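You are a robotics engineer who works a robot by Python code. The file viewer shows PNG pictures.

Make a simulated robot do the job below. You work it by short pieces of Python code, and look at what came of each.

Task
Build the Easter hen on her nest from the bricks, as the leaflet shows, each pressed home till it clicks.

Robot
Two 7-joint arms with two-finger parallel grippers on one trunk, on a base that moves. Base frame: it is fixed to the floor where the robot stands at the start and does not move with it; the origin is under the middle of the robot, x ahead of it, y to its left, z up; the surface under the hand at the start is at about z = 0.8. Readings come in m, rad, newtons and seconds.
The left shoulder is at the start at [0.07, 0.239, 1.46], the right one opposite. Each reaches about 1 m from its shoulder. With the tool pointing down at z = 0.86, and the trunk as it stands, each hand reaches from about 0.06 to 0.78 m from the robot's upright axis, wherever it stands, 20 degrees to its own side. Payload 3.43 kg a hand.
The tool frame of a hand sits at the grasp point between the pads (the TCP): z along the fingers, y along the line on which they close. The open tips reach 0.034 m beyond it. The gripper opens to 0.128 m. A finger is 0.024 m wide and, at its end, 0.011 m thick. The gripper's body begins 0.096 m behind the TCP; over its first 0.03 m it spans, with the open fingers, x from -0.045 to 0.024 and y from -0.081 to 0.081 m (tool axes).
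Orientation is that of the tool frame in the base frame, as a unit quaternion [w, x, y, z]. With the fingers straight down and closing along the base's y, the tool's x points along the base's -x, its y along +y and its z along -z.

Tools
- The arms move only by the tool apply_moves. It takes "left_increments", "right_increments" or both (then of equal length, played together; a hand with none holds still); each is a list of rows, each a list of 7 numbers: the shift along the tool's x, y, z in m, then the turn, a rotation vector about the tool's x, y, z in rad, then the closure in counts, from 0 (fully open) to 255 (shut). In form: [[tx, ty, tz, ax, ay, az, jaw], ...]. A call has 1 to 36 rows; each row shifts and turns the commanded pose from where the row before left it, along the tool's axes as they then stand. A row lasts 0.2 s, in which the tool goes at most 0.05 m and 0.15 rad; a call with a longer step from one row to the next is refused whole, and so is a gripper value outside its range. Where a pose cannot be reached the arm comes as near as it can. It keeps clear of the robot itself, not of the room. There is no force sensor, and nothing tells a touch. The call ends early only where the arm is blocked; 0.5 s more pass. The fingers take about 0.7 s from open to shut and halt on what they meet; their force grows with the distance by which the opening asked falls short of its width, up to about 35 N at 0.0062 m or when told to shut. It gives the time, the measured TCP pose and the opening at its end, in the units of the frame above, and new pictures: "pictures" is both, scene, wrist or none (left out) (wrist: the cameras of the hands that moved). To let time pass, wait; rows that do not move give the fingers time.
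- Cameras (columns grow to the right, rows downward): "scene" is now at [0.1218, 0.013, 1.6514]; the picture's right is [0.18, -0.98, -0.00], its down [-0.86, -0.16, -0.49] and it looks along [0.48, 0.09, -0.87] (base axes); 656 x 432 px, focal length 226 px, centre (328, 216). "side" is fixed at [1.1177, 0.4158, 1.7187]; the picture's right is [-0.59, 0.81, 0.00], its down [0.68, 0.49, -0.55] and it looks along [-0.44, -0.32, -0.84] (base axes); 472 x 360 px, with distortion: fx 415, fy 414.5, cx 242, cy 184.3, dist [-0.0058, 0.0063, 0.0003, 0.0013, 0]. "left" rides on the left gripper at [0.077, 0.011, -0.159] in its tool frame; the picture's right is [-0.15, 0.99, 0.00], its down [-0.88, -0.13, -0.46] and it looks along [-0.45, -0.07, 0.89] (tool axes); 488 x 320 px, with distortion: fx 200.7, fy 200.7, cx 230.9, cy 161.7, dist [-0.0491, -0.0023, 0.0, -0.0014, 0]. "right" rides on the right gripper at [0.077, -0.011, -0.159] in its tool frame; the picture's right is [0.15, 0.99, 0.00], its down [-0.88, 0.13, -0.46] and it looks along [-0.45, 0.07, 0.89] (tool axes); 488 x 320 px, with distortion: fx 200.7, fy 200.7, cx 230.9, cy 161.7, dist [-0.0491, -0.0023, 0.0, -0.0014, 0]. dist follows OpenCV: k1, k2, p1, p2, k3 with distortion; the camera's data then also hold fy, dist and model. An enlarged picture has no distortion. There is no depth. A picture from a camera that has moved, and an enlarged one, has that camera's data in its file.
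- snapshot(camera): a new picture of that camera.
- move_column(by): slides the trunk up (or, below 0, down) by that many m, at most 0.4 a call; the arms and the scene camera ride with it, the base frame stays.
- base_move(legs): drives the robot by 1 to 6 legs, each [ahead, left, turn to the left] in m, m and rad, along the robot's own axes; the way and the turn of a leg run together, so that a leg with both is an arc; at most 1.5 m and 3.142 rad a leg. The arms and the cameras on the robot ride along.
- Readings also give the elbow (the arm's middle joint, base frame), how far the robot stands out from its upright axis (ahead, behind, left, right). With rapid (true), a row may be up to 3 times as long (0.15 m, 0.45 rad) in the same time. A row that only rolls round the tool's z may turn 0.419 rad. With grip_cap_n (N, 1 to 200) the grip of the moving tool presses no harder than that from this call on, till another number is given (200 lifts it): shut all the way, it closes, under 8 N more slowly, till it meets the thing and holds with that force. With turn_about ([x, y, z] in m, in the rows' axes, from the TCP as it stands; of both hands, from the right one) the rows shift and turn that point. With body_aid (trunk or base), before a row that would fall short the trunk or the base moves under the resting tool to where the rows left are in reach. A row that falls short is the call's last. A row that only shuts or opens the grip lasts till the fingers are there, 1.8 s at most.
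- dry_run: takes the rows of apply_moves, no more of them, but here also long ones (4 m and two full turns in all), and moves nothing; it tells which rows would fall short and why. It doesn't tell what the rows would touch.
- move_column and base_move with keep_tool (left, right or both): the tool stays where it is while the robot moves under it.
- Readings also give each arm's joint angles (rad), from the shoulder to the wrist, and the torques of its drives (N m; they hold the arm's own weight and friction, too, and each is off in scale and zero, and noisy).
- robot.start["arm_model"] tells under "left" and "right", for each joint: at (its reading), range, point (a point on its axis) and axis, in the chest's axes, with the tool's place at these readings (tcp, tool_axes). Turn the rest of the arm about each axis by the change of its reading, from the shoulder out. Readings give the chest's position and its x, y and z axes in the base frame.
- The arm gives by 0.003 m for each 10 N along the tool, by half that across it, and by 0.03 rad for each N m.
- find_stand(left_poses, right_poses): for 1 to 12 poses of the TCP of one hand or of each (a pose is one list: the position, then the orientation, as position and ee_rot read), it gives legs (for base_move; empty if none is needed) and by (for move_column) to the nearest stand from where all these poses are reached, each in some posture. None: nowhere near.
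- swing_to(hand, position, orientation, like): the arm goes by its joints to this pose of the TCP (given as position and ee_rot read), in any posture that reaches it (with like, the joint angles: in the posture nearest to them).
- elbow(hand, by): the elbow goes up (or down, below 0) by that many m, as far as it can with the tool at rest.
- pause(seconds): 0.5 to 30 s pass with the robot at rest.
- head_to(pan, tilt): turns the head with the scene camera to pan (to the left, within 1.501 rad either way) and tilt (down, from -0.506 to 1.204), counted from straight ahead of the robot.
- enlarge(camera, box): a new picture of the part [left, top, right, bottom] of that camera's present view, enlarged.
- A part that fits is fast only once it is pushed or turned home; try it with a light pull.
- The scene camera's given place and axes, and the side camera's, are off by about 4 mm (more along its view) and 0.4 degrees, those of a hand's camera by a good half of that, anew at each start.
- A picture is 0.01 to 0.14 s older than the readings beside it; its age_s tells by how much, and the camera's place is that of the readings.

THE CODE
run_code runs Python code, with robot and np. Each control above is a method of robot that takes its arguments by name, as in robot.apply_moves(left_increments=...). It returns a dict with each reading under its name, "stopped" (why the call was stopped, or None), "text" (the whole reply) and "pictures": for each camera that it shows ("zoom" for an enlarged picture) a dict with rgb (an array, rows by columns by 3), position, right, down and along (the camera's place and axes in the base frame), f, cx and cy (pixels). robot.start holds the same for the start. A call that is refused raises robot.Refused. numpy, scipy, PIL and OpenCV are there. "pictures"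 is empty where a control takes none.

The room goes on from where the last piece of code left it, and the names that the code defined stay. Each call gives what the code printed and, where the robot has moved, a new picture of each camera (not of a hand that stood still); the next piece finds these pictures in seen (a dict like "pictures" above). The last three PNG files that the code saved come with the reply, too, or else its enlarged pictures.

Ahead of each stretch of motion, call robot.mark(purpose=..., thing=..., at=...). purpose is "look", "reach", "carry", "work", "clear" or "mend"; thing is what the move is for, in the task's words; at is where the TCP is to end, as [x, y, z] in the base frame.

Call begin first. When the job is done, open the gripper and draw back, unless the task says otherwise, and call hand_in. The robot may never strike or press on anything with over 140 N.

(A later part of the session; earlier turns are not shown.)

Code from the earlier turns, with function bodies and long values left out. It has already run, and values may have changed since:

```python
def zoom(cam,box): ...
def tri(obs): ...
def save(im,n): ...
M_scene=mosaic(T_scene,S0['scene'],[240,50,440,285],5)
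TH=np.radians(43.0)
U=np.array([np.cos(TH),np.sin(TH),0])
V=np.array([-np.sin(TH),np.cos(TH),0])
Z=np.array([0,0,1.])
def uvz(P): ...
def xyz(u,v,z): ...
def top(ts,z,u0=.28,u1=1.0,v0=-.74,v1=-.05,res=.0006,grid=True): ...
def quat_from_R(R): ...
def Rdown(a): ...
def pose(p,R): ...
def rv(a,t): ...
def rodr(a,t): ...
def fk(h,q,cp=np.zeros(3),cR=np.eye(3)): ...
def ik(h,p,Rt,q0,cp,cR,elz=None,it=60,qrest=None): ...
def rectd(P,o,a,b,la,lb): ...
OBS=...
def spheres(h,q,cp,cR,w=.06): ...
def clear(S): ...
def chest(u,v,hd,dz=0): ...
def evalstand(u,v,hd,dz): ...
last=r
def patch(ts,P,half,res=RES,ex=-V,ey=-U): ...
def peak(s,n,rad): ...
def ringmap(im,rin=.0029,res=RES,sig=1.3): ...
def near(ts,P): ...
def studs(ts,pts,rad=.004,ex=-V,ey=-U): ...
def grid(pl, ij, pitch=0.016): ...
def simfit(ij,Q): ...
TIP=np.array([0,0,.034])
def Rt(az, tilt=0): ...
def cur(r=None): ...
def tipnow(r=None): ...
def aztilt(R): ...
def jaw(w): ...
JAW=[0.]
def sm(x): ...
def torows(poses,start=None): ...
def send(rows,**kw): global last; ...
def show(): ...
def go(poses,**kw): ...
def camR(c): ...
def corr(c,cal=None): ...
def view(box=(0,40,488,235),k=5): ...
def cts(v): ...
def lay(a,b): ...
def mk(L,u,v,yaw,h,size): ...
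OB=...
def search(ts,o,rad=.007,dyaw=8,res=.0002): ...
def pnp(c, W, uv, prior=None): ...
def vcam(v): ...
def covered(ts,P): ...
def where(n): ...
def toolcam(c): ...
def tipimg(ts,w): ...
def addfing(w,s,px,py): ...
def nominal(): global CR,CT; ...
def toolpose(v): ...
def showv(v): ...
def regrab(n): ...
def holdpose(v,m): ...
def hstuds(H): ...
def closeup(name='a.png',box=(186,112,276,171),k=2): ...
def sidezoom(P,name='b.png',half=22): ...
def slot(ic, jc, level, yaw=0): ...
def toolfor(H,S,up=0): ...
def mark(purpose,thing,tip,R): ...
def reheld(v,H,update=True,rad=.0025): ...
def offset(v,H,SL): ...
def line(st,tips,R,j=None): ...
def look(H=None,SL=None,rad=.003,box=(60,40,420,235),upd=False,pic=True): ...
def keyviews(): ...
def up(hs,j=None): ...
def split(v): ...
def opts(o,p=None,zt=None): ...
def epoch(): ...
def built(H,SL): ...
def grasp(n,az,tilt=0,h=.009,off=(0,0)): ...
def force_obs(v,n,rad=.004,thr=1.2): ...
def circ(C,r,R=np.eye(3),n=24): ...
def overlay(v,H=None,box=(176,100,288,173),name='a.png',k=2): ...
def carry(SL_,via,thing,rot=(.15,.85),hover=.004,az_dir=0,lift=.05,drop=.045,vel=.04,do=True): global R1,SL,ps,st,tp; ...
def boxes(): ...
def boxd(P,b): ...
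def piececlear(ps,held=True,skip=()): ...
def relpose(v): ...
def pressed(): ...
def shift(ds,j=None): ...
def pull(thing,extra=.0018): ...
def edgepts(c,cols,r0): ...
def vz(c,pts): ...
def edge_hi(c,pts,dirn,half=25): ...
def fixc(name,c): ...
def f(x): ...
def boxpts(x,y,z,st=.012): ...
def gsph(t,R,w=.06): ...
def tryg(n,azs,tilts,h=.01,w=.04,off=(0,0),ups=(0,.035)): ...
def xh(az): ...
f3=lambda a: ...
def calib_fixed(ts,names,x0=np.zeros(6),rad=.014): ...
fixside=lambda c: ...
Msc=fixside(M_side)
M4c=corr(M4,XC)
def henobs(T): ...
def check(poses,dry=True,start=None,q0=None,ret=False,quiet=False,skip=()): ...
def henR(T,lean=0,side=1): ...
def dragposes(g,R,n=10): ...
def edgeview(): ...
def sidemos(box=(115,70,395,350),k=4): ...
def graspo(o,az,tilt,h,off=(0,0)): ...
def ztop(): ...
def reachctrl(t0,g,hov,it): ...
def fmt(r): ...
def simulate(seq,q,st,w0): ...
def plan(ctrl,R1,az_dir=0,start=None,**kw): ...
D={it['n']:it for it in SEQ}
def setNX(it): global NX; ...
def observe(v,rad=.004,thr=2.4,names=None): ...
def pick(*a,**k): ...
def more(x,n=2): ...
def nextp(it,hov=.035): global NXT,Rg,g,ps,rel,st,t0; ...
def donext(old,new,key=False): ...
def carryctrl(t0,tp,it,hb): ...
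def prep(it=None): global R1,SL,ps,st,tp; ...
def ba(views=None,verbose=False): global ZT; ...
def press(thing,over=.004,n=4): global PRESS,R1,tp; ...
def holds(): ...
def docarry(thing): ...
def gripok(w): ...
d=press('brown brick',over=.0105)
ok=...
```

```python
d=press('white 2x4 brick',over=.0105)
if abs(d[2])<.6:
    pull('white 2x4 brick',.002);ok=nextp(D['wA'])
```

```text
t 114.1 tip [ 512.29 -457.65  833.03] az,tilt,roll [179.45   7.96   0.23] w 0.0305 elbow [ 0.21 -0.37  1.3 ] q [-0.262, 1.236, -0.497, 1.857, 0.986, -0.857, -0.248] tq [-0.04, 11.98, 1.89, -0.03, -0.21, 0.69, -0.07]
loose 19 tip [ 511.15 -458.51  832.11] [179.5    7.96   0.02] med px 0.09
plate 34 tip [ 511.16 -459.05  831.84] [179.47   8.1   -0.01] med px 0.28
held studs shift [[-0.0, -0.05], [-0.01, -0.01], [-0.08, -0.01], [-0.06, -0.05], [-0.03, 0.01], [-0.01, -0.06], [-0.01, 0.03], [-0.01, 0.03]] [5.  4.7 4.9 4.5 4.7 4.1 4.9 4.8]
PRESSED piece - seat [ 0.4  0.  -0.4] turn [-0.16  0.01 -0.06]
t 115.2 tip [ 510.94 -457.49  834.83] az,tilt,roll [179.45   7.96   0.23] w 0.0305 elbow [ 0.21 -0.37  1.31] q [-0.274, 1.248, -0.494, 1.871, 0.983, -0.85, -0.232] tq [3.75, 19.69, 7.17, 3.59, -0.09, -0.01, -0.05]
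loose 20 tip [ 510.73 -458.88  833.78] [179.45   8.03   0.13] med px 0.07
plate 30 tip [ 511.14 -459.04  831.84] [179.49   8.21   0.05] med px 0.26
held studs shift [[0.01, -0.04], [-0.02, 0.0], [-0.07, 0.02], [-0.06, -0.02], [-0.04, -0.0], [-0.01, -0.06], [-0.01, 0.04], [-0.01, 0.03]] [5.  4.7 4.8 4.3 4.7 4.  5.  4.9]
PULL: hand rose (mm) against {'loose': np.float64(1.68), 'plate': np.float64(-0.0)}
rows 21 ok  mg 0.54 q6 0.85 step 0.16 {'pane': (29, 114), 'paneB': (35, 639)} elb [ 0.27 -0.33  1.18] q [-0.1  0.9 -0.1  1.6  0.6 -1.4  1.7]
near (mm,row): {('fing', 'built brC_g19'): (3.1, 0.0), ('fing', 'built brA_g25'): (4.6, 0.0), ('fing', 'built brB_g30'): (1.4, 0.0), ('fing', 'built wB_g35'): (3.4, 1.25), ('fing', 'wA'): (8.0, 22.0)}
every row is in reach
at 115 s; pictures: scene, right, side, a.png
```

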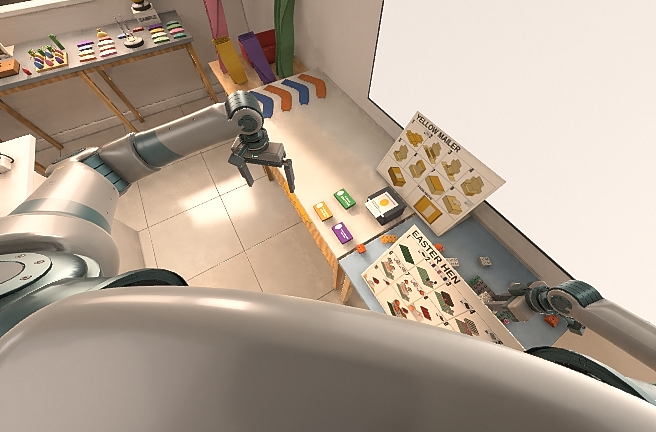

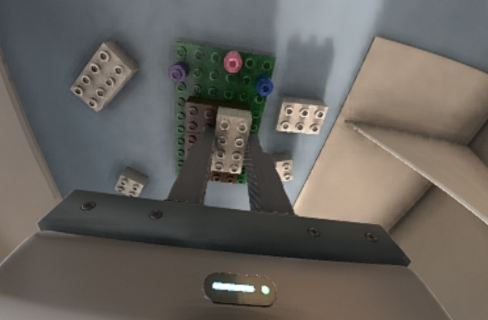

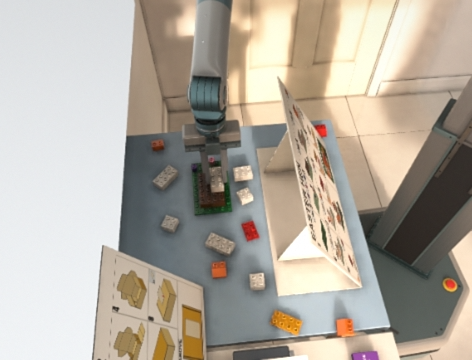

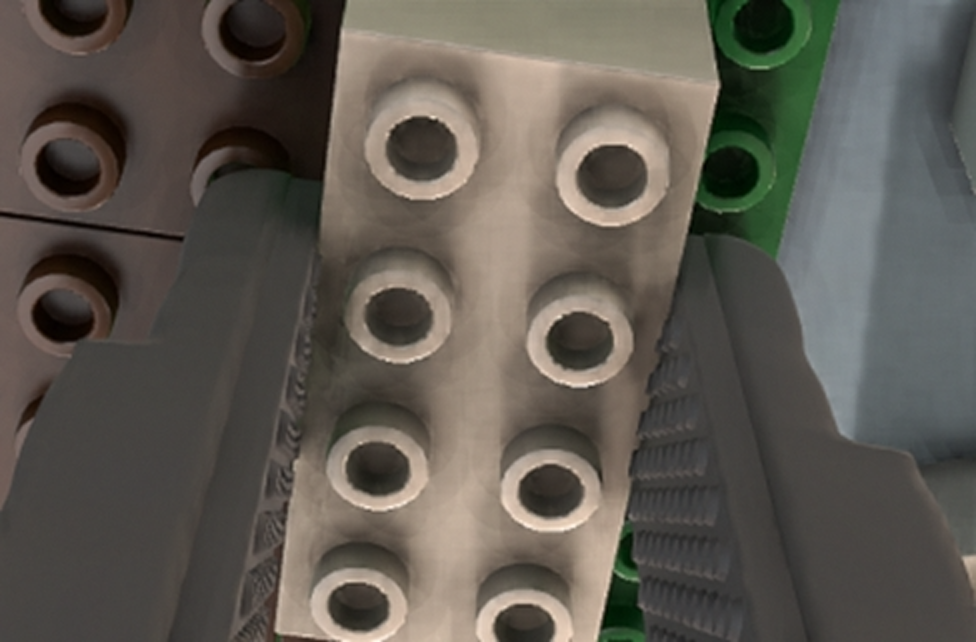

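```python
assert holds() and ok
v=donext('white 2x4 brick','white 2x4 brick')
NX['aoff']=(0,-.0025)
def offx(it,x):
    # shift the grip along the tool's horizontal x, in the piece's own axes
    a=np.radians(np.round((it['az']-np.degrees(OB[it['n']]['p'][2]-TH))/90)*90);return (x*np.cos(a),x*np.sin(a))
NX['off']=offx(NX,-.002)
v=pick('white 2x4 brick',w=.076)
if gripok(.064) and prep(): v=docarry('white 2x4 brick')
```

```text
t 120.6 tip [ 470.57 -591.43  844.48] az,tilt,roll [47.06 13.82 -0.17] w 0.0792 elbow [ 0.27 -0.32  1.18] q [-0.145, 0.876, -0.07, 1.637, 0.618, -1.442, 1.7] tq [5.4, 18.07, 7.68, 5.03, -0.41, -0.06, -0.05]
model q [-0.13  0.88 -0.09  1.63  0.62 -1.44  1.71]
wA [4.  4.1 4.5 4.1 4.6 4.5 4.4 4.2] [[-1.1, 0.1], [-1.1, 0.1], [-1.0, 0.1], [-1.0, 0.1], [-1.0, 0.1], [-1.0, 0.1], [-1.0, 0.1], [-1.0, 0.1]]
 view 39 33 plate 20 med 0.3 bad 0 d [ 0.63 -0.08 -0.2   1.37  0.72 -0.37] plate ([509.5, -474.85], -0.37)
by camera: tip [ 470.2  -591.73  844.16] az,tilt,roll [46.96 13.78 -0.07]
wA ([470.16, -591.66], -43.17)
ok  mg 0.57 q6 1.37 step 0.03 {'pane': (27, 114), 'paneB': (32, 114)} elb [ 0.28 -0.32  1.17] q [-0.1  0.8 -0.1  1.5  0.6 -1.4  1.7]
near (mm,row): {('fing', 'wA'): (6.0, 4.0)}
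t 123.1 tip [ 468.1  -593.69  808.24] az,tilt,roll [46.95 14.22  0.25] w 0.0624 elbow [ 0.28 -0.31  1.17] q [-0.127, 0.833, -0.099, 1.546, 0.572, -1.367, 1.672] tq [5.0, 17.89, 7.2, 4.98, -0.26, -0.06, 0.01]
wanted [ 468.79 -593.12  808.92]
before ([470.16, -591.66], -43.17)
wA_g40 [3.8 3.7 4.4 4.  4.3 4.2 4.  3.7] [[-0.6, 0.1], [-0.5, 0.2], [-0.4, -0.1], [-0.3, 0.1], [-0.3, -0.3], [-0.1, -0.1], [-0.2, -0.5], [0.1, -0.2]]
 view 40 31 plate 19 med 0.51 bad 3 d [ 0.24 -0.6   2.04  1.16 -0.92  0.08] plate ([509.67, -474.63], -0.37)
by camera: tip [ 468.18 -593.61  808.72] az,tilt,roll [47.03 14.16  0.22]
in hand: bottom centre [ 5.66 -0.11 42.68] yaw rel 90.14
after ([470.42, -591.09], -43.17)
rows 12 ok  mg 0.52 q6 1.23 step 0.07 {'pane': (28, 114), 'paneB': (36, 114)} elb [ 0.22 -0.31  1.22] q [-0.4  1.  -0.2  1.9  0.6 -1.2  1.3]
to [89.8 14.2  0.2] [ 509.6 -496.5  843.8]
near (mm,row): {('piece', 'built wB_g35'): (2.5, 11.0), ('piece', 'built brC_g19'): (5.0, 11.0), ('piece', 'built brA_g25'): (5.6, 11.0), ('piece', 'built brB_g30'): (5.0, 11.0)}
every row is in reach
t 126.0 tip [ 511.37 -496.13  844.43] az,tilt,roll [89.61 14.15  0.06] w 0.0624 elbow [ 0.21 -0.3   1.22] q [-0.365, 0.977, -0.185, 1.95, 0.557, -1.234, 1.332] tq [2.41, 15.93, 7.07, 5.08, -0.44, -0.04, -0.01]
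model q [-0.36  0.97 -0.19  1.94  0.56 -1.23  1.32]
 view 41 63 plate 43 med 0.75 bad 4 d [-1.09 -0.73  0.37 -0.9  -1.89  0.94] plate ([509.96, -474.79], -0.36)
by camera: tip [ 510.76 -497.17  843.82] az,tilt,roll [89.63 14.13  0.03]
held studs shift [[0.08, 0.02], [0.07, 0.04], [0.07, 0.01], [0.01, 0.01], [0.08, -0.01], [0.03, -0.0], [0.03, -0.11], [-0.07, -0.07]] [4.5 4.1 4.7 4.4 4.7 4.3 4.4 4.2]
piece - seat (u,v,z mm) [ 0.81 -3.01  9.51] turn about u,v,z [ 0.03  0.19 -0.21]
at 126 s; pictures: scene, right, side, b.png, a.png
```

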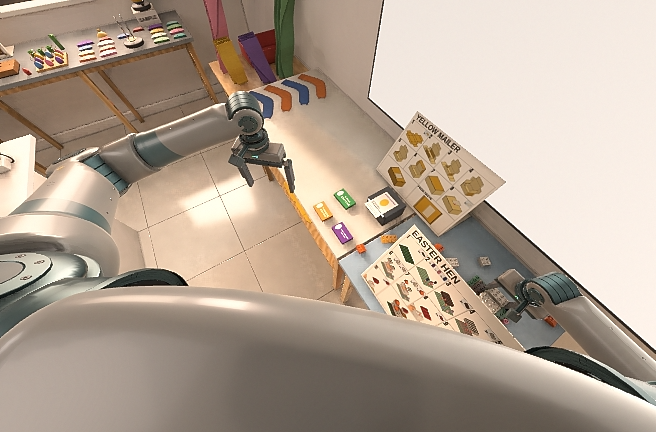

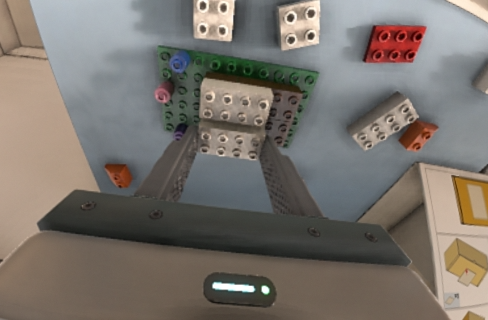

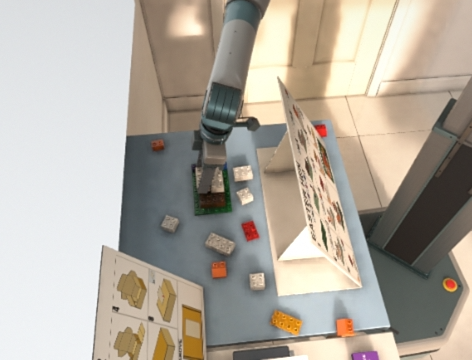

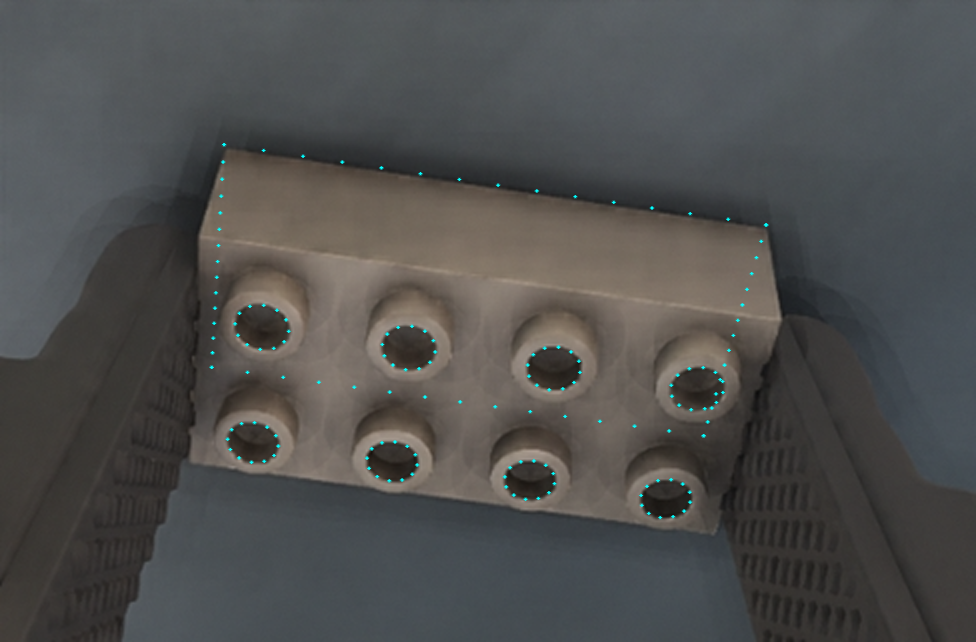

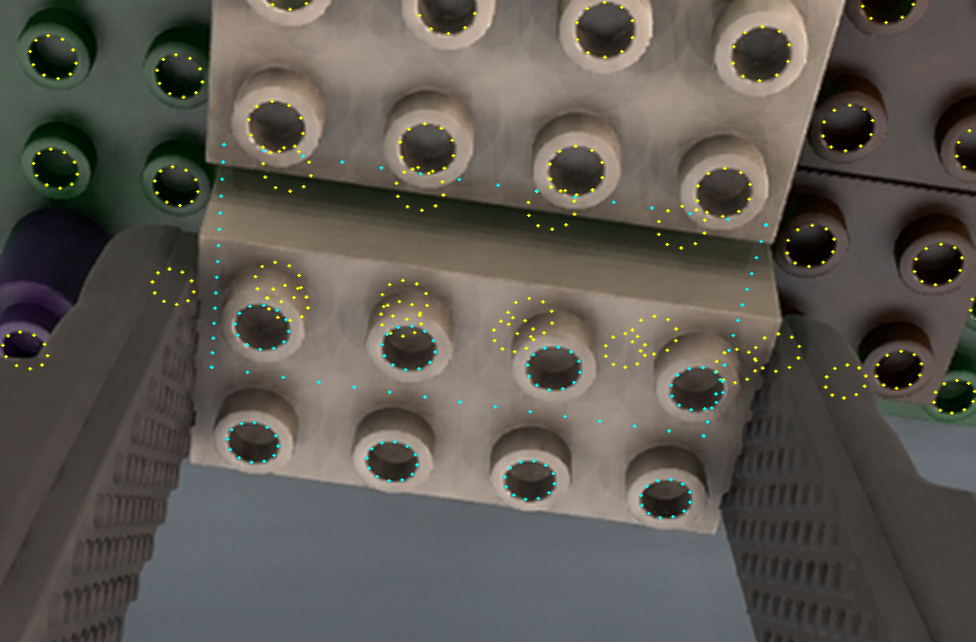

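```python
d=press('white 2x4 brick',over=.0105)
if abs(d[2])<.7:
    pull('white 2x4 brick',.002);ok=nextp(D['wC'])
```

```text
t 127.8 tip [ 509.47 -492.72  834.27] az,tilt,roll [89.68 14.39 -0.22] w 0.0624 elbow [ 0.22 -0.3   1.21] q [-0.354, 0.956, -0.201, 1.922, 0.536, -1.223, 1.321] tq [0.05, 11.17, 2.62, 0.7, 0.34, 1.06, 0.0]
loose 17 tip [ 510.19 -493.81  834.05] [89.59 14.4  -0.26] med px 0.27
plate 37 tip [ 509.84 -494.47  833.9 ] [89.67 14.45 -0.22] med px 0.42
held studs shift [[0.09, 0.01], [-0.01, -0.05], [0.0, -0.04], [-0.01, -0.03], [0.06, -0.07], [-0.0, -0.05], [0.08, -0.13], [0.02, -0.1]] [4.5 4.3 4.6 4.5 4.8 4.6 4.7 4.4]
PRESSED piece - seat [-0.16 -0.36 -0.44] turn [-0.29  0.44 -0.17]
t 128.9 tip [ 509.94 -494.93  837.35] az,tilt,roll [89.56 14.31  0.01] w 0.0624 elbow [ 0.21 -0.3   1.21] q [-0.367, 0.963, -0.19, 1.939, 0.541, -1.223, 1.328] tq [3.14, 15.97, 7.04, 5.25, -0.42, -0.08, -0.07]
loose 17 tip [ 510.17 -494.17  835.96] [89.62 14.18  0.03] med px 0.27
plate 36 tip [ 509.82 -494.5   833.8 ] [89.66 14.42 -0.21] med px 0.51
held studs shift [[0.11, 0.02], [0.0, -0.05], [0.03, -0.06], [0.0, -0.02], [0.07, -0.07], [0.01, -0.05], [0.09, -0.12], [0.03, -0.1]] [4.5 4.3 4.7 4.5 4.8 4.6 4.7 4.5]
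PULL: hand rose (mm) against {'loose': np.float64(1.91), 'plate': np.float64(-0.1)}
rows 12 ok  mg 0.5 q6 1.22 step 0.13 {'hen': (44, 539)} elb [ 0.36 -0.38  1.17] q [ 0.3  0.8 -0.6  1.7  0.8 -1.5  0.4]
near (mm,row): {('fing', 'built purple_g8'): (8.5, 0.0), ('fing', 'built brC_g19'): (1.8, 0.0), ('fing', 'built brA_g25'): (7.7, 0.0), ('fing', 'built brB_g30'): (4.3, 0.0), ('fing', 'built wB_g35'): (5.3, 0.25), ('fing', 'built wA_g40'): (3.6, 0.25), ('fing', 'wC'): (9.0, 13.0)}
every row is in reach
at 129 s; pictures: scene, right, side, a.png
```

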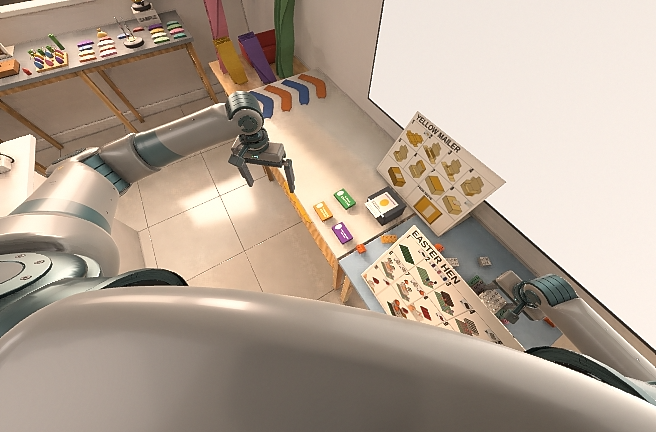

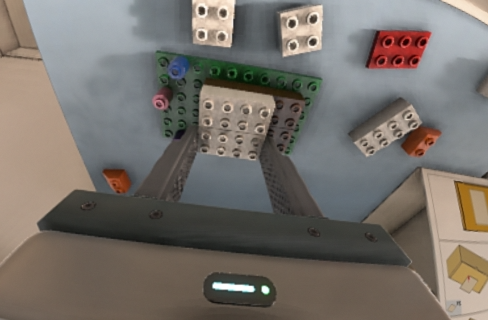

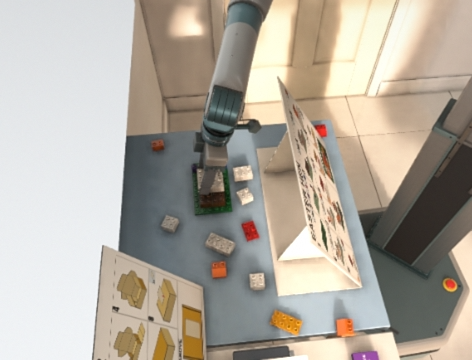

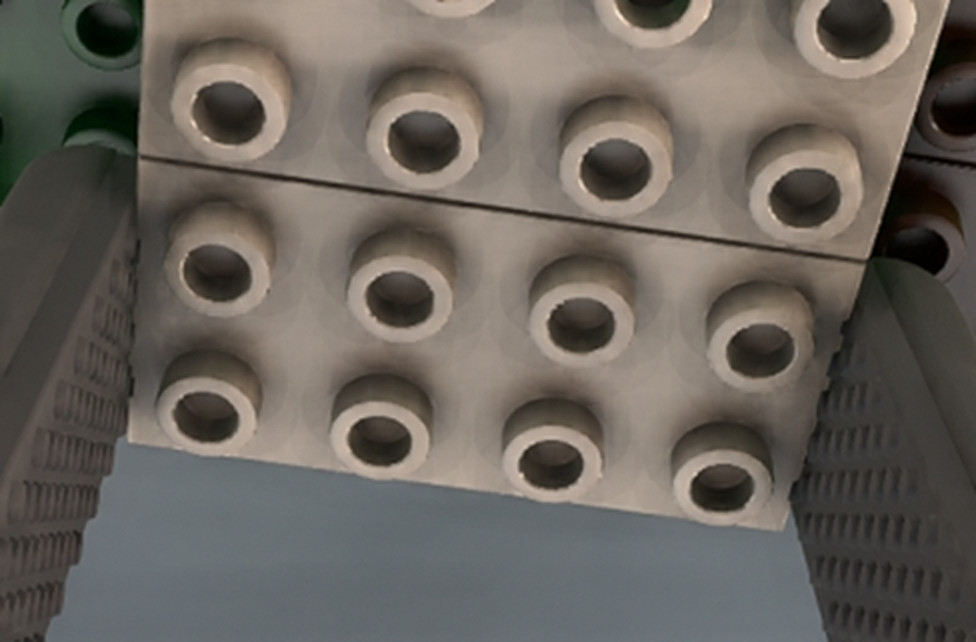

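```python
assert holds() and ok
v=donext('white 2x4 brick','white 2x4 brick')
NX['aoff']=(.0025,0)
v=pick('white 2x4 brick',w=.076)
if gripok(.064) and prep(): v=docarry('white 2x4 brick')
```

```text
t 132.6 tip [ 680.68 -465.02  844.  ] az,tilt,roll [148.02   0.41   0.65] w 0.0813 elbow [ 0.35 -0.38  1.18] q [0.234, 0.857, -0.635, 1.772, 0.833, -1.44, 0.37] tq [10.17, 13.32, 7.29, 5.06, -0.15, -0.01, -0.01]
model q [ 0.25  0.84 -0.65  1.75  0.82 -1.46  0.37]
wC [4.  3.9 4.  4.1 4.1 4.1 4.2 4.6] [[1.6, 0.1], [1.5, 0.2], [1.5, 0.3], [1.4, 0.4], [1.6, 0.3], [1.5, 0.4], [1.5, 0.4], [1.5, 0.5]]
 view 44 41 plate 10 med 0.39 bad 0 d [-0.69 -1.05  0.35  0.75 -0.73  1.15] plate ([510.48, -476.12], -0.53)
by camera: tip [ 680.04 -465.68  844.52] az,tilt,roll [147.98   0.35   0.6 ]
wC ([680.47, -466.28], 57.58)
ok  mg 0.57 q6 1.39 step 0.03 {} elb [ 0.37 -0.37  1.16] q [ 0.2  0.8 -0.7  1.7  0.8 -1.4  0.3]
near (mm,row): {('fing', 'wC'): (6.0, 4.0)}
t 135.0 tip [ 679.94 -465.23  806.2 ] az,tilt,roll [147.44   0.12   0.1 ] w 0.0623 elbow [ 0.36 -0.37  1.16] q [0.227, 0.812, -0.66, 1.679, 0.785, -1.382, 0.347] tq [9.94, 13.62, 7.07, 5.43, -0.04, -0.02, -0.05]
wanted [ 680.47 -466.28  806.92]
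before ([680.47, -466.28], 57.58)
wC_g45 [3.8 3.5 3.9 4.2 4.1 4.  4.  4.1] [[-0.6, 0.1], [-0.7, 0.0], [-0.6, 0.1], [-0.7, 0.1], [-0.6, 0.1], [-0.7, 0.2], [-0.6, 0.1], [-0.7, 0.2]]
 view 45 37 plate 10 med 0.38 bad 2 d [ 0.02  0.43  0.79 -1.25  0.1   0.63] plate ([510.18, -476.17], -0.56)
by camera: tip [ 680.03 -466.08  806.51] az,tilt,roll [147.46   0.05   0.09]
in hand: bottom centre [-0.63 -0.02 41.59] yaw rel 89.84
after ([680.57, -466.43], 57.62)
rows 11 ok  mg 0.54 q6 1.18 step 0.12 {} elb [ 0.27 -0.39  1.26] q [ 0.1  1.1 -0.7  1.8  0.9 -1.2 -0.2]
to [179.3   0.1   0.1] [ 560.  -476.6  841.6]
near (mm,row): {('piece', 'built wB_g35'): (2.5, 10.0), ('piece', 'built wA_g40'): (2.5, 10.0), ('fing', 'built wB_g35'): (5.9, 9.0), ('fing', 'built wA_g40'): (5.8, 10.0), ('piece', 'built brC_g19'): (5.0, 10.0), ('piece', 'built brA_g25'): (5.0, 10.0)}
every row is in reach
t 137.7 tip [ 560.54 -475.76  842.5 ] az,tilt,roll [179.2   -0.04  -0.11] w 0.0623 elbow [ 0.27 -0.39  1.27] q [0.066, 1.136, -0.677, 1.838, 0.942, -1.171, -0.171] tq [6.6, 18.97, 7.69, 3.37, 0.0, -0.07, -0.09]
model q [ 0.08  1.13 -0.68  1.82  0.95 -1.18 -0.19]
 view 46 37 plate 23 med 0.41 bad 1 d [-0.7  -0.18  0.16 -2.19 -0.49 -0.08] plate ([510.14, -476.05], -0.69)
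by camera: tip [ 560.35 -476.27  842.05] az,tilt,roll [179.14   0.1    0.07]
held studs shift [[0.05, 0.05], [0.09, 0.07], [0.05, 0.04], [0.05, 0.03], [0.07, 0.03], [0.05, 0.02], [-0.02, -0.09], [-0.01, -0.05]] [3.9 3.8 4.2 4.2 4.3 4.4 4.4 4.5]
piece - seat (u,v,z mm) [2.86 0.33 9.94] turn about u,v,z [-0.02 -0.05 -0.01]
at 138 s; pictures: scene, right, side, b.png, a.png
```

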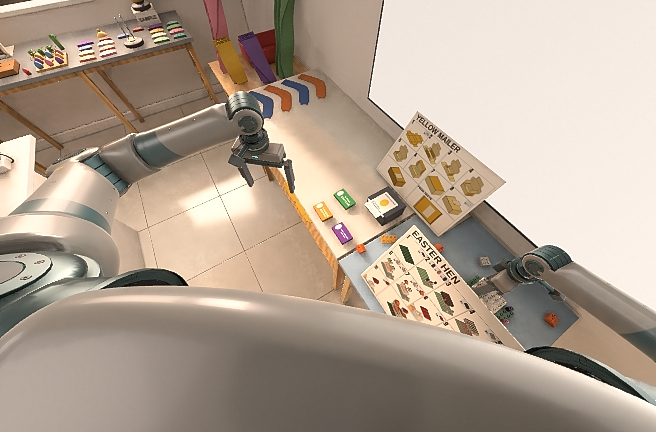

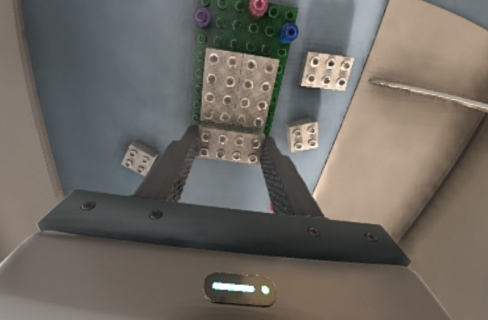

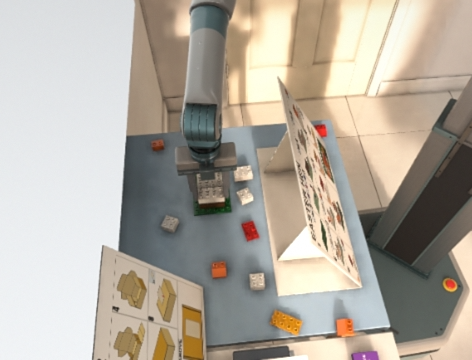

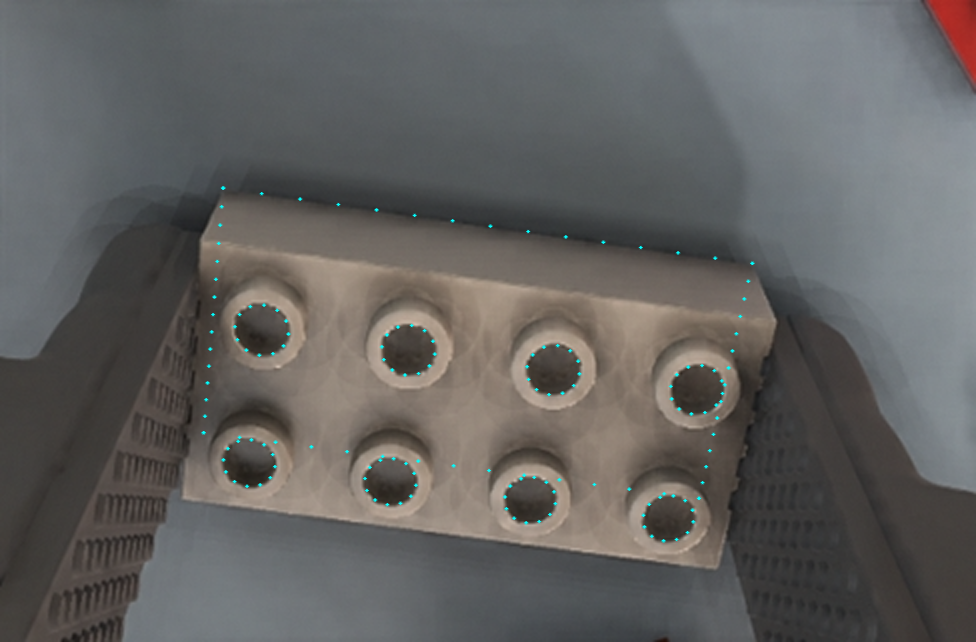

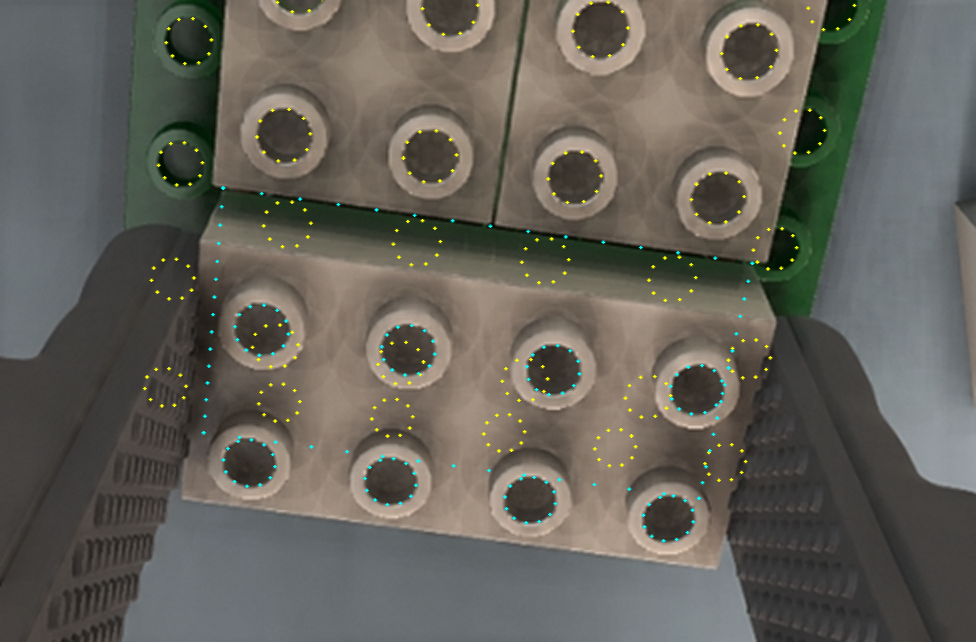

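```python
d=press('white 2x4 brick',over=.0105)
if abs(d[2])<.7: pull('white 2x4 brick',.002)
```

```text
t 139.5 tip [ 557.22 -476.48  832.  ] az,tilt,roll [179.2   -0.19  -0.17] w 0.0623 elbow [ 0.27 -0.39  1.26] q [0.066, 1.119, -0.684, 1.803, 0.935, -1.157, -0.19] tq [2.92, 10.79, 2.65, 0.26, -0.27, 1.12, -0.06]
loose 14 tip [ 557.44 -476.88  831.82] [179.08  -0.06  -0.08] med px 0.1
plate 18 tip [ 557.8  -476.55  832.  ] [179.3    0.2   -0.04] med px 0.2
held studs shift [[0.11, 0.06], [0.09, 0.09], [0.01, 0.06], [0.02, 0.07], [0.03, 0.01], [0.04, 0.03], [0.04, -0.11], [0.07, -0.01]] [4.2 4.  4.3 4.4 4.4 4.4 4.6 4.5]
PRESSED piece - seat [ 0.32  0.04 -0.11] turn [-0.13 -0.15  0.14]
t 140.7 tip [ 557.88 -476.55  834.7 ] az,tilt,roll [179.2    0.19   0.17] w 0.0623 elbow [ 0.26 -0.39  1.26] q [0.061, 1.129, -0.681, 1.817, 0.939, -1.154, -0.182] tq [7.57, 18.62, 7.74, 3.56, -0.02, -0.2, -0.1]
loose 14 tip [ 557.8  -476.65  833.81] [179.13   0.14   0.07] med px 0.12
plate 17 tip [ 557.8  -476.53  832.02] [179.29   0.21   0.01] med px 0.22
held studs shift [[0.1, 0.06], [0.1, 0.1], [0.01, 0.07], [0.0, 0.07], [0.03, 0.01], [0.04, 0.03], [0.03, -0.11], [0.07, -0.0]] [4.1 4.  4.1 4.2 4.3 4.4 4.5 4.4]
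PULL: hand rose (mm) against {'loose': np.float64(1.99), 'plate': np.float64(0.02)}
at 141 s; pictures: scene, right, side, a.png
```

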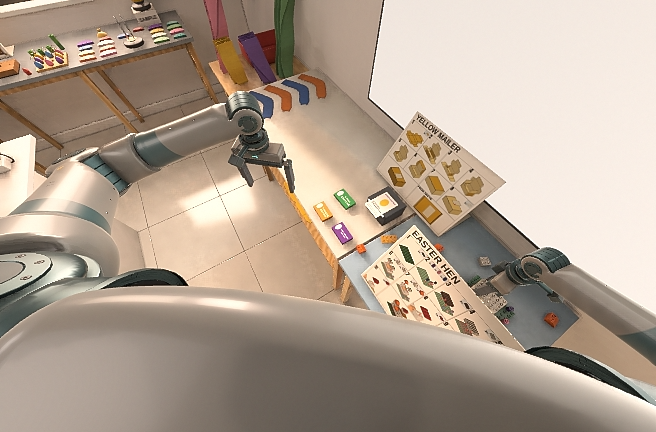

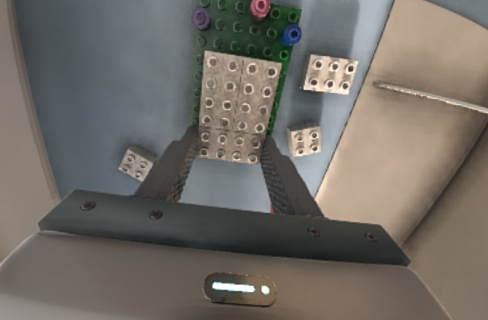

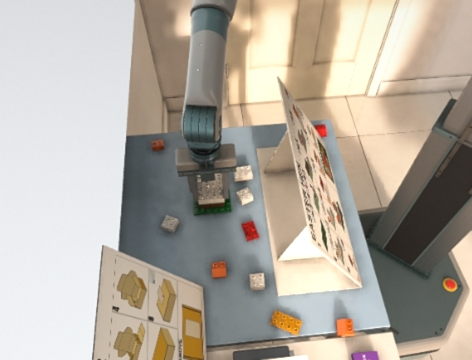

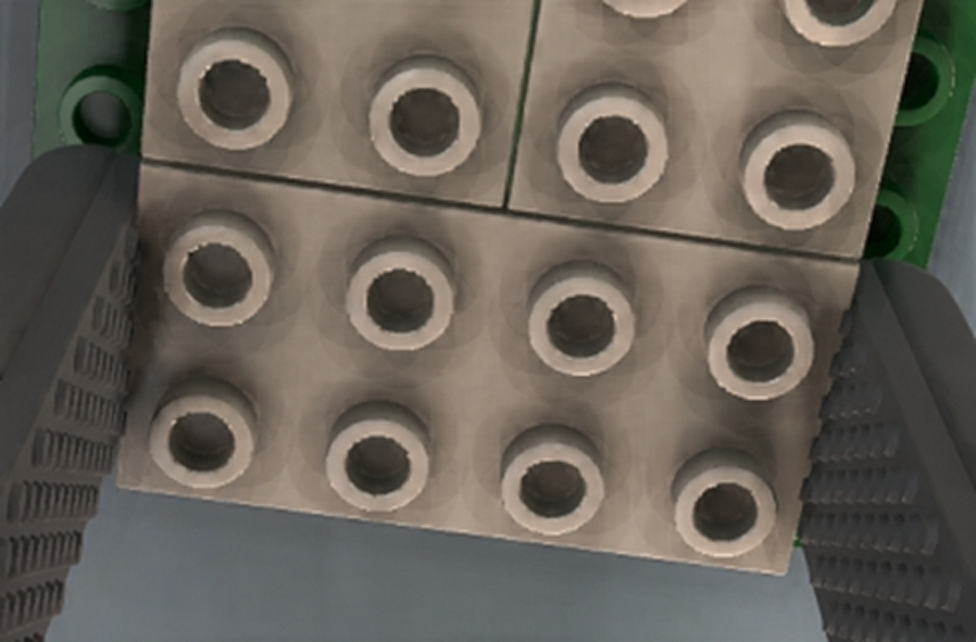

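```python
cp=np.array(last['chest position']);cR=np.array(last['chest axes']).T
def raise_el(q,st,dz):
    z0=fk('right',q,cp,cR)[2][3][2]
    for s in np.linspace(0,1,10):q,e=ik('right',st[0],st[1],q,cp,cR,elz=z0+dz*s)
    return q
stp=PRESS['o']['loose'];t0=stp[0]+stp[1]@TIP;q0=np.array(last['right_joint angles']);j=JAW[0]
stA=(stp[0]+Z*.0,stp[1])
for tilt in(0,10,20):
  for dz in(0,.06,.09,.12,.14):
    q=raise_el(q0,stp,dz);g,Rg=grasp('oC',80,tilt,.008);JAW[0]=jaw(.072)
    ps=plan([t0+Z*.018,t0+Z*.03,t0+Z*.055,xyz(.75,-.44,.885),xyz(.92,-.42,.885),xyz(.915,-.28,.875),g+Z*.055,g+Z*.035],Rg,w=.05,rot=(.06,.55),jw=(.1,.4),start=stp)+[(g-Rg@TIP,Rg,jaw(.05))]
    print(tilt,dz,q.round(1),fmt(check(ps,q0=q,quiet=True)))
JAW[0]=j
```

```text
0 0 [ 0.1  1.1 -0.7  1.8  0.9 -1.1 -0.2] BAD mg 0.15 q6 1.14 step 0.14 {'hen': (-41, 7)} elb [ 0.57 -0.23  1.06] q [ 0.3  0.2 -0.8  1.6  0.3 -1.7  1.8]
0 0.06 [ 0.6  1.2 -1.4  1.8  1.  -0.9 -0. ] BAD mg 0.4 q6 0.92 step 0.15 {'hen': (-31, 11)} elb [ 0.59 -0.34  1.13] q [ 0.6  0.4 -1.3  1.6  0.7 -1.5  2.2]
0 0.09 [ 0.9  1.2 -1.9  1.8  1.  -0.8  0.1] BAD mg 0.6 q6 0.80 step 0.16 {'hen': (0, 16)} elb [ 0.63 -0.39  1.19] q [ 0.8  0.4 -1.6  1.6  0.9 -1.3  2.4]
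0 0.12 [ 1.3  1.2 -2.3  1.8  1.  -0.7  0.2] BAD mg 0.26 q6 0.65 step 0.16 {'hen': (12, 30)} elb [ 0.68 -0.41  1.24] q [ 1.   0.3 -1.9  1.6  1.  -1.1  2.5]
0 0.14 [ 1.4  1.1 -2.5  1.8  1.  -0.5  0.3] BAD mg 0.02 q6 0.54 step 0.16 {'hen': (12, 30)} elb [ 0.7  -0.41  1.27] q [ 1.1  0.3 -2.1  1.6  1.  -1.   2.6]
10 0 [ 0.1  1.1 -0.7  1.8  0.9 -1.1 -0.2] BAD mg 0.09 q6 1.14 step 0.14 {'hen': (-39, 7)} elb [ 0.58 -0.2   1.05] q [ 0.3  0.1 -0.8  1.6  0.1 -1.8  1.8]
10 0.06 [ 0.6  1.2 -1.4  1.8  1.  -0.9 -0. ] BAD mg 0.25 q6 0.92 step 0.16 {'hen': (-32, 10)} elb [ 0.61 -0.31  1.11] q [ 0.6  0.3 -1.3  1.6  0.5 -1.6  2.2]
10 0.09 [ 0.9  1.2 -1.9  1.8  1.  -0.8  0.1] BAD mg 0.42 q6 0.80 step 0.17 {'hen': (-6, 11)} elb [ 0.65 -0.36  1.17] q [ 0.8  0.3 -1.6  1.6  0.7 -1.5  2.4]
10 0.12 [ 1.3  1.2 -2.3  1.8  1.  -0.7  0.2] BAD mg 0.26 q6 0.65 step 0.17 {'hen': (0, 527)} elb [ 0.69 -0.38  1.21] q [ 1.   0.3 -1.9  1.6  0.8 -1.3  2.6]
10 0.14 [ 1.4  1.1 -2.5  1.8  1.  -0.5  0.3] BAD mg 0.02 q6 0.54 step 0.17 {'hen': (0, 527)} elb [ 0.71 -0.39  1.24] q [ 1.   0.2 -2.   1.6  0.9 -1.3  2.7]
20 0 [ 0.1  1.1 -0.7  1.8  0.9 -1.1 -0.2] BAD mg 0.06 q6 1.14 step 0.15 {'hen': (-50, 7)} elb [ 0.59 -0.17  1.05] q [ 0.2  0.1 -0.9  1.6 -0.1 -1.8  1.8]
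20 0.06 [ 0.6  1.2 -1.4  1.8  1.  -0.9 -0. ] BAD mg 0.11 q6 0.92 step 0.17 {'hen': (-32, 7)} elb [ 0.62 -0.28  1.1 ] q [ 0.5  0.2 -1.3  1.6  0.3 -1.8  2.2]
20 0.09 [ 0.9  1.2 -1.9  1.8  1.  -0.8  0.1] BAD mg 0.23 q6 0.80 step 0.18 {'hen': (-15, 11)} elb [ 0.66 -0.33  1.14] q [ 0.7  0.2 -1.6  1.6  0.5 -1.7  2.5]
20 0.12 [ 1.3  1.2 -2.3  1.8  1.  -0.7  0.2] BAD mg 0.26 q6 0.65 step 0.19 {'hen': (0, 530)} elb [ 0.7  -0.35  1.19] q [ 0.9  0.2 -1.8  1.6  0.7 -1.6  2.6]
20 0.14 [ 1.4  1.1 -2.5  1.8  1.  -0.5  0.3] BAD mg 0.02 q6 0.54 step 0.19 {'hen': (0, 530)} elb [ 0.71 -0.36  1.2 ] q [ 1.   0.2 -1.9  1.6  0.7 -1.5  2.7]
at 141 s; pictures: none, as the robot has not moved
```

```python
a=tri([(fixc('sc0',M_scene),(320,403)),(Msc,(552,1131))]);print('box corner',f3(a[0]),a[1])
a=tri([(fixc('sc0',M_scene),(268,343)),(M4c,(385,-5))])
z=zoom('scene',[345,175,425,255]);save(z['rgb'],'a.png')
OBS['box']=(xyz(.925,-.48,.875),U,V,.14,.15);OBS['boxS']=(xyz(.925,-.48,.79),Z,V,.085,.15)
MID=xyz(.86,-.41,.92);j=JAW[0]
for tilt in(-8,-14,-20):
  g,Rg=grasp('oC',260,tilt,.008);JAW[0]=jaw(.072)
  ps1=plan([t0+Z*.018,t0+Z*.03,t0+Z*.06,xyz(.72,-.45,.92),MID],Rt(260,0),w=.05,rot=(.12,.9),jw=(.2,.6),start=stp);r1=check(ps1,q0=q0,quiet=True)
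  if tilt==-8:print('to mid',fmt(r1))
  for dz in(.1,.14,.18,.22):
    q=raise_el(r1['q'],ps1[-1][:2],dz);JAW[0]=jaw(.05)
    ps=plan([xyz(.935,-.38,.92),xyz(.93,-.24,.91),g+Z*.055+.005*U,g+Z*.035],Rg,rot=(.3,.9),start=ps1[-1][:2])+[(g-Rg@TIP,Rg,jaw(.05))]
    print(tilt,dz,q.round(1),fmt(check(ps,q0=q,quiet=True)))
JAW[0]=j
```

```text
box corner [ 939.2 -463.6  875.6] [array([-1.2,  0.2]), array([-2.5, -0.7])]
to mid ok  mg 0.4 q6 1.15 step 0.11 {} elb [ 0.52 -0.43  1.2 ] q [ 0.7  0.6 -1.   1.7  0.9 -1.6 -1.3]
-8 0.1 [ 1.1  0.7 -1.6  1.7  1.1 -1.3 -1.1] BAD mg 0.52 q6 1.29 step 0.11 {'hen': (13, 15), 'box': (41, 624)} elb [ 0.67 -0.38  1.2 ] q [ 0.9  0.3 -1.8  1.6  0.8 -1.4 -0.6]
-8 0.14 [ 1.2  0.7 -1.8  1.7  1.2 -1.2 -1. ] ok  mg 0.6 q6 1.15 step 0.12 {'hen': (24, 349), 'box': (41, 624)} elb [ 0.7  -0.39  1.23] q [ 1.   0.3 -2.   1.6  0.9 -1.3 -0.5]
-8 0.18 [ 1.4  0.6 -2.1  1.7  1.3 -1.  -1. ] ok  mg 0.42 q6 1.01 step 0.14 {'hen': (24, 349), 'box': (41, 624)} elb [ 0.73 -0.39  1.27] q [ 1.2  0.2 -2.1  1.6  1.  -1.1 -0.4]
-8 0.22 [ 1.5  0.6 -2.3  1.7  1.4 -0.9 -0.9] ok  mg 0.24 q6 0.85 step 0.15 {'hen': (24, 349), 'box': (41, 624)} elb [ 0.77 -0.38  1.31] q [ 1.3  0.1 -2.3  1.6  1.  -1.  -0.3]
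-14 0.1 [ 1.1  0.7 -1.6  1.7  1.1 -1.3 -1.1] BAD mg 0.45 q6 1.29 step 0.13 {'hen': (15, 11), 'box': (41, 624)} elb [ 0.68 -0.37  1.2 ] q [ 0.9  0.3 -1.8  1.6  0.7 -1.5 -0.6]
-14 0.14 [ 1.2  0.7 -1.8  1.7  1.2 -1.2 -1. ] ok  mg 0.56 q6 1.15 step 0.14 {'hen': (34, 15), 'box': (41, 624)} elb [ 0.72 -0.38  1.23] q [ 1.   0.2 -2.   1.6  0.8 -1.3 -0.4]
-14 0.18 [ 1.4  0.6 -2.1  1.7  1.3 -1.  -1. ] ok  mg 0.38 q6 1.01 step 0.16 {'hen': (35, 349), 'box': (41, 624)} elb [ 0.75 -0.37  1.27] q [ 1.2  0.1 -2.2  1.6  0.9 -1.2 -0.3]
-14 0.22 [ 1.5  0.6 -2.3  1.7  1.4 -0.9 -0.9] ok  mg 0.2 q6 0.85 step 0.18 {'hen': (35, 349), 'box': (41, 624)} elb [ 0.79 -0.36  1.31] q [ 1.3  0.1 -2.4  1.6  1.  -1.1 -0.2]
-20 0.1 [ 1.1  0.7 -1.6  1.7  1.1 -1.3 -1.1] BAD mg 0.36 q6 1.29 step 0.14 {'hen': (11, 11), 'box': (42, 624)} elb [ 0.7  -0.35  1.19] q [ 0.9  0.2 -1.9  1.6  0.7 -1.5 -0.5]
-20 0.14 [ 1.2  0.7 -1.8  1.7  1.2 -1.2 -1. ] ok  mg 0.49 q6 1.15 step 0.16 {'hen': (37, 11), 'box': (42, 624)} elb [ 0.74 -0.36  1.23] q [ 1.   0.1 -2.   1.6  0.8 -1.4 -0.4]
-20 0.18 [ 1.4  0.6 -2.1  1.7  1.3 -1.  -1. ] ok  mg 0.35 q6 1.01 step 0.18 {'hen': (42, 112), 'box': (42, 624)} elb [ 0.77 -0.35  1.27] q [ 1.1  0.1 -2.2  1.6  0.9 -1.3 -0.3]
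-20 0.22 [ 1.5  0.6 -2.3  1.7  1.4 -0.9 -0.9] BAD mg 0.17 q6 0.85 step 0.20 {'hen': (42, 112), 'box': (42, 624)} elb [ 0.81 -0.34  1.3 ] q [ 1.2 -0.  -2.4  1.6  1.  -1.2 -0.2]
at 141 s; pictures: a.png
```

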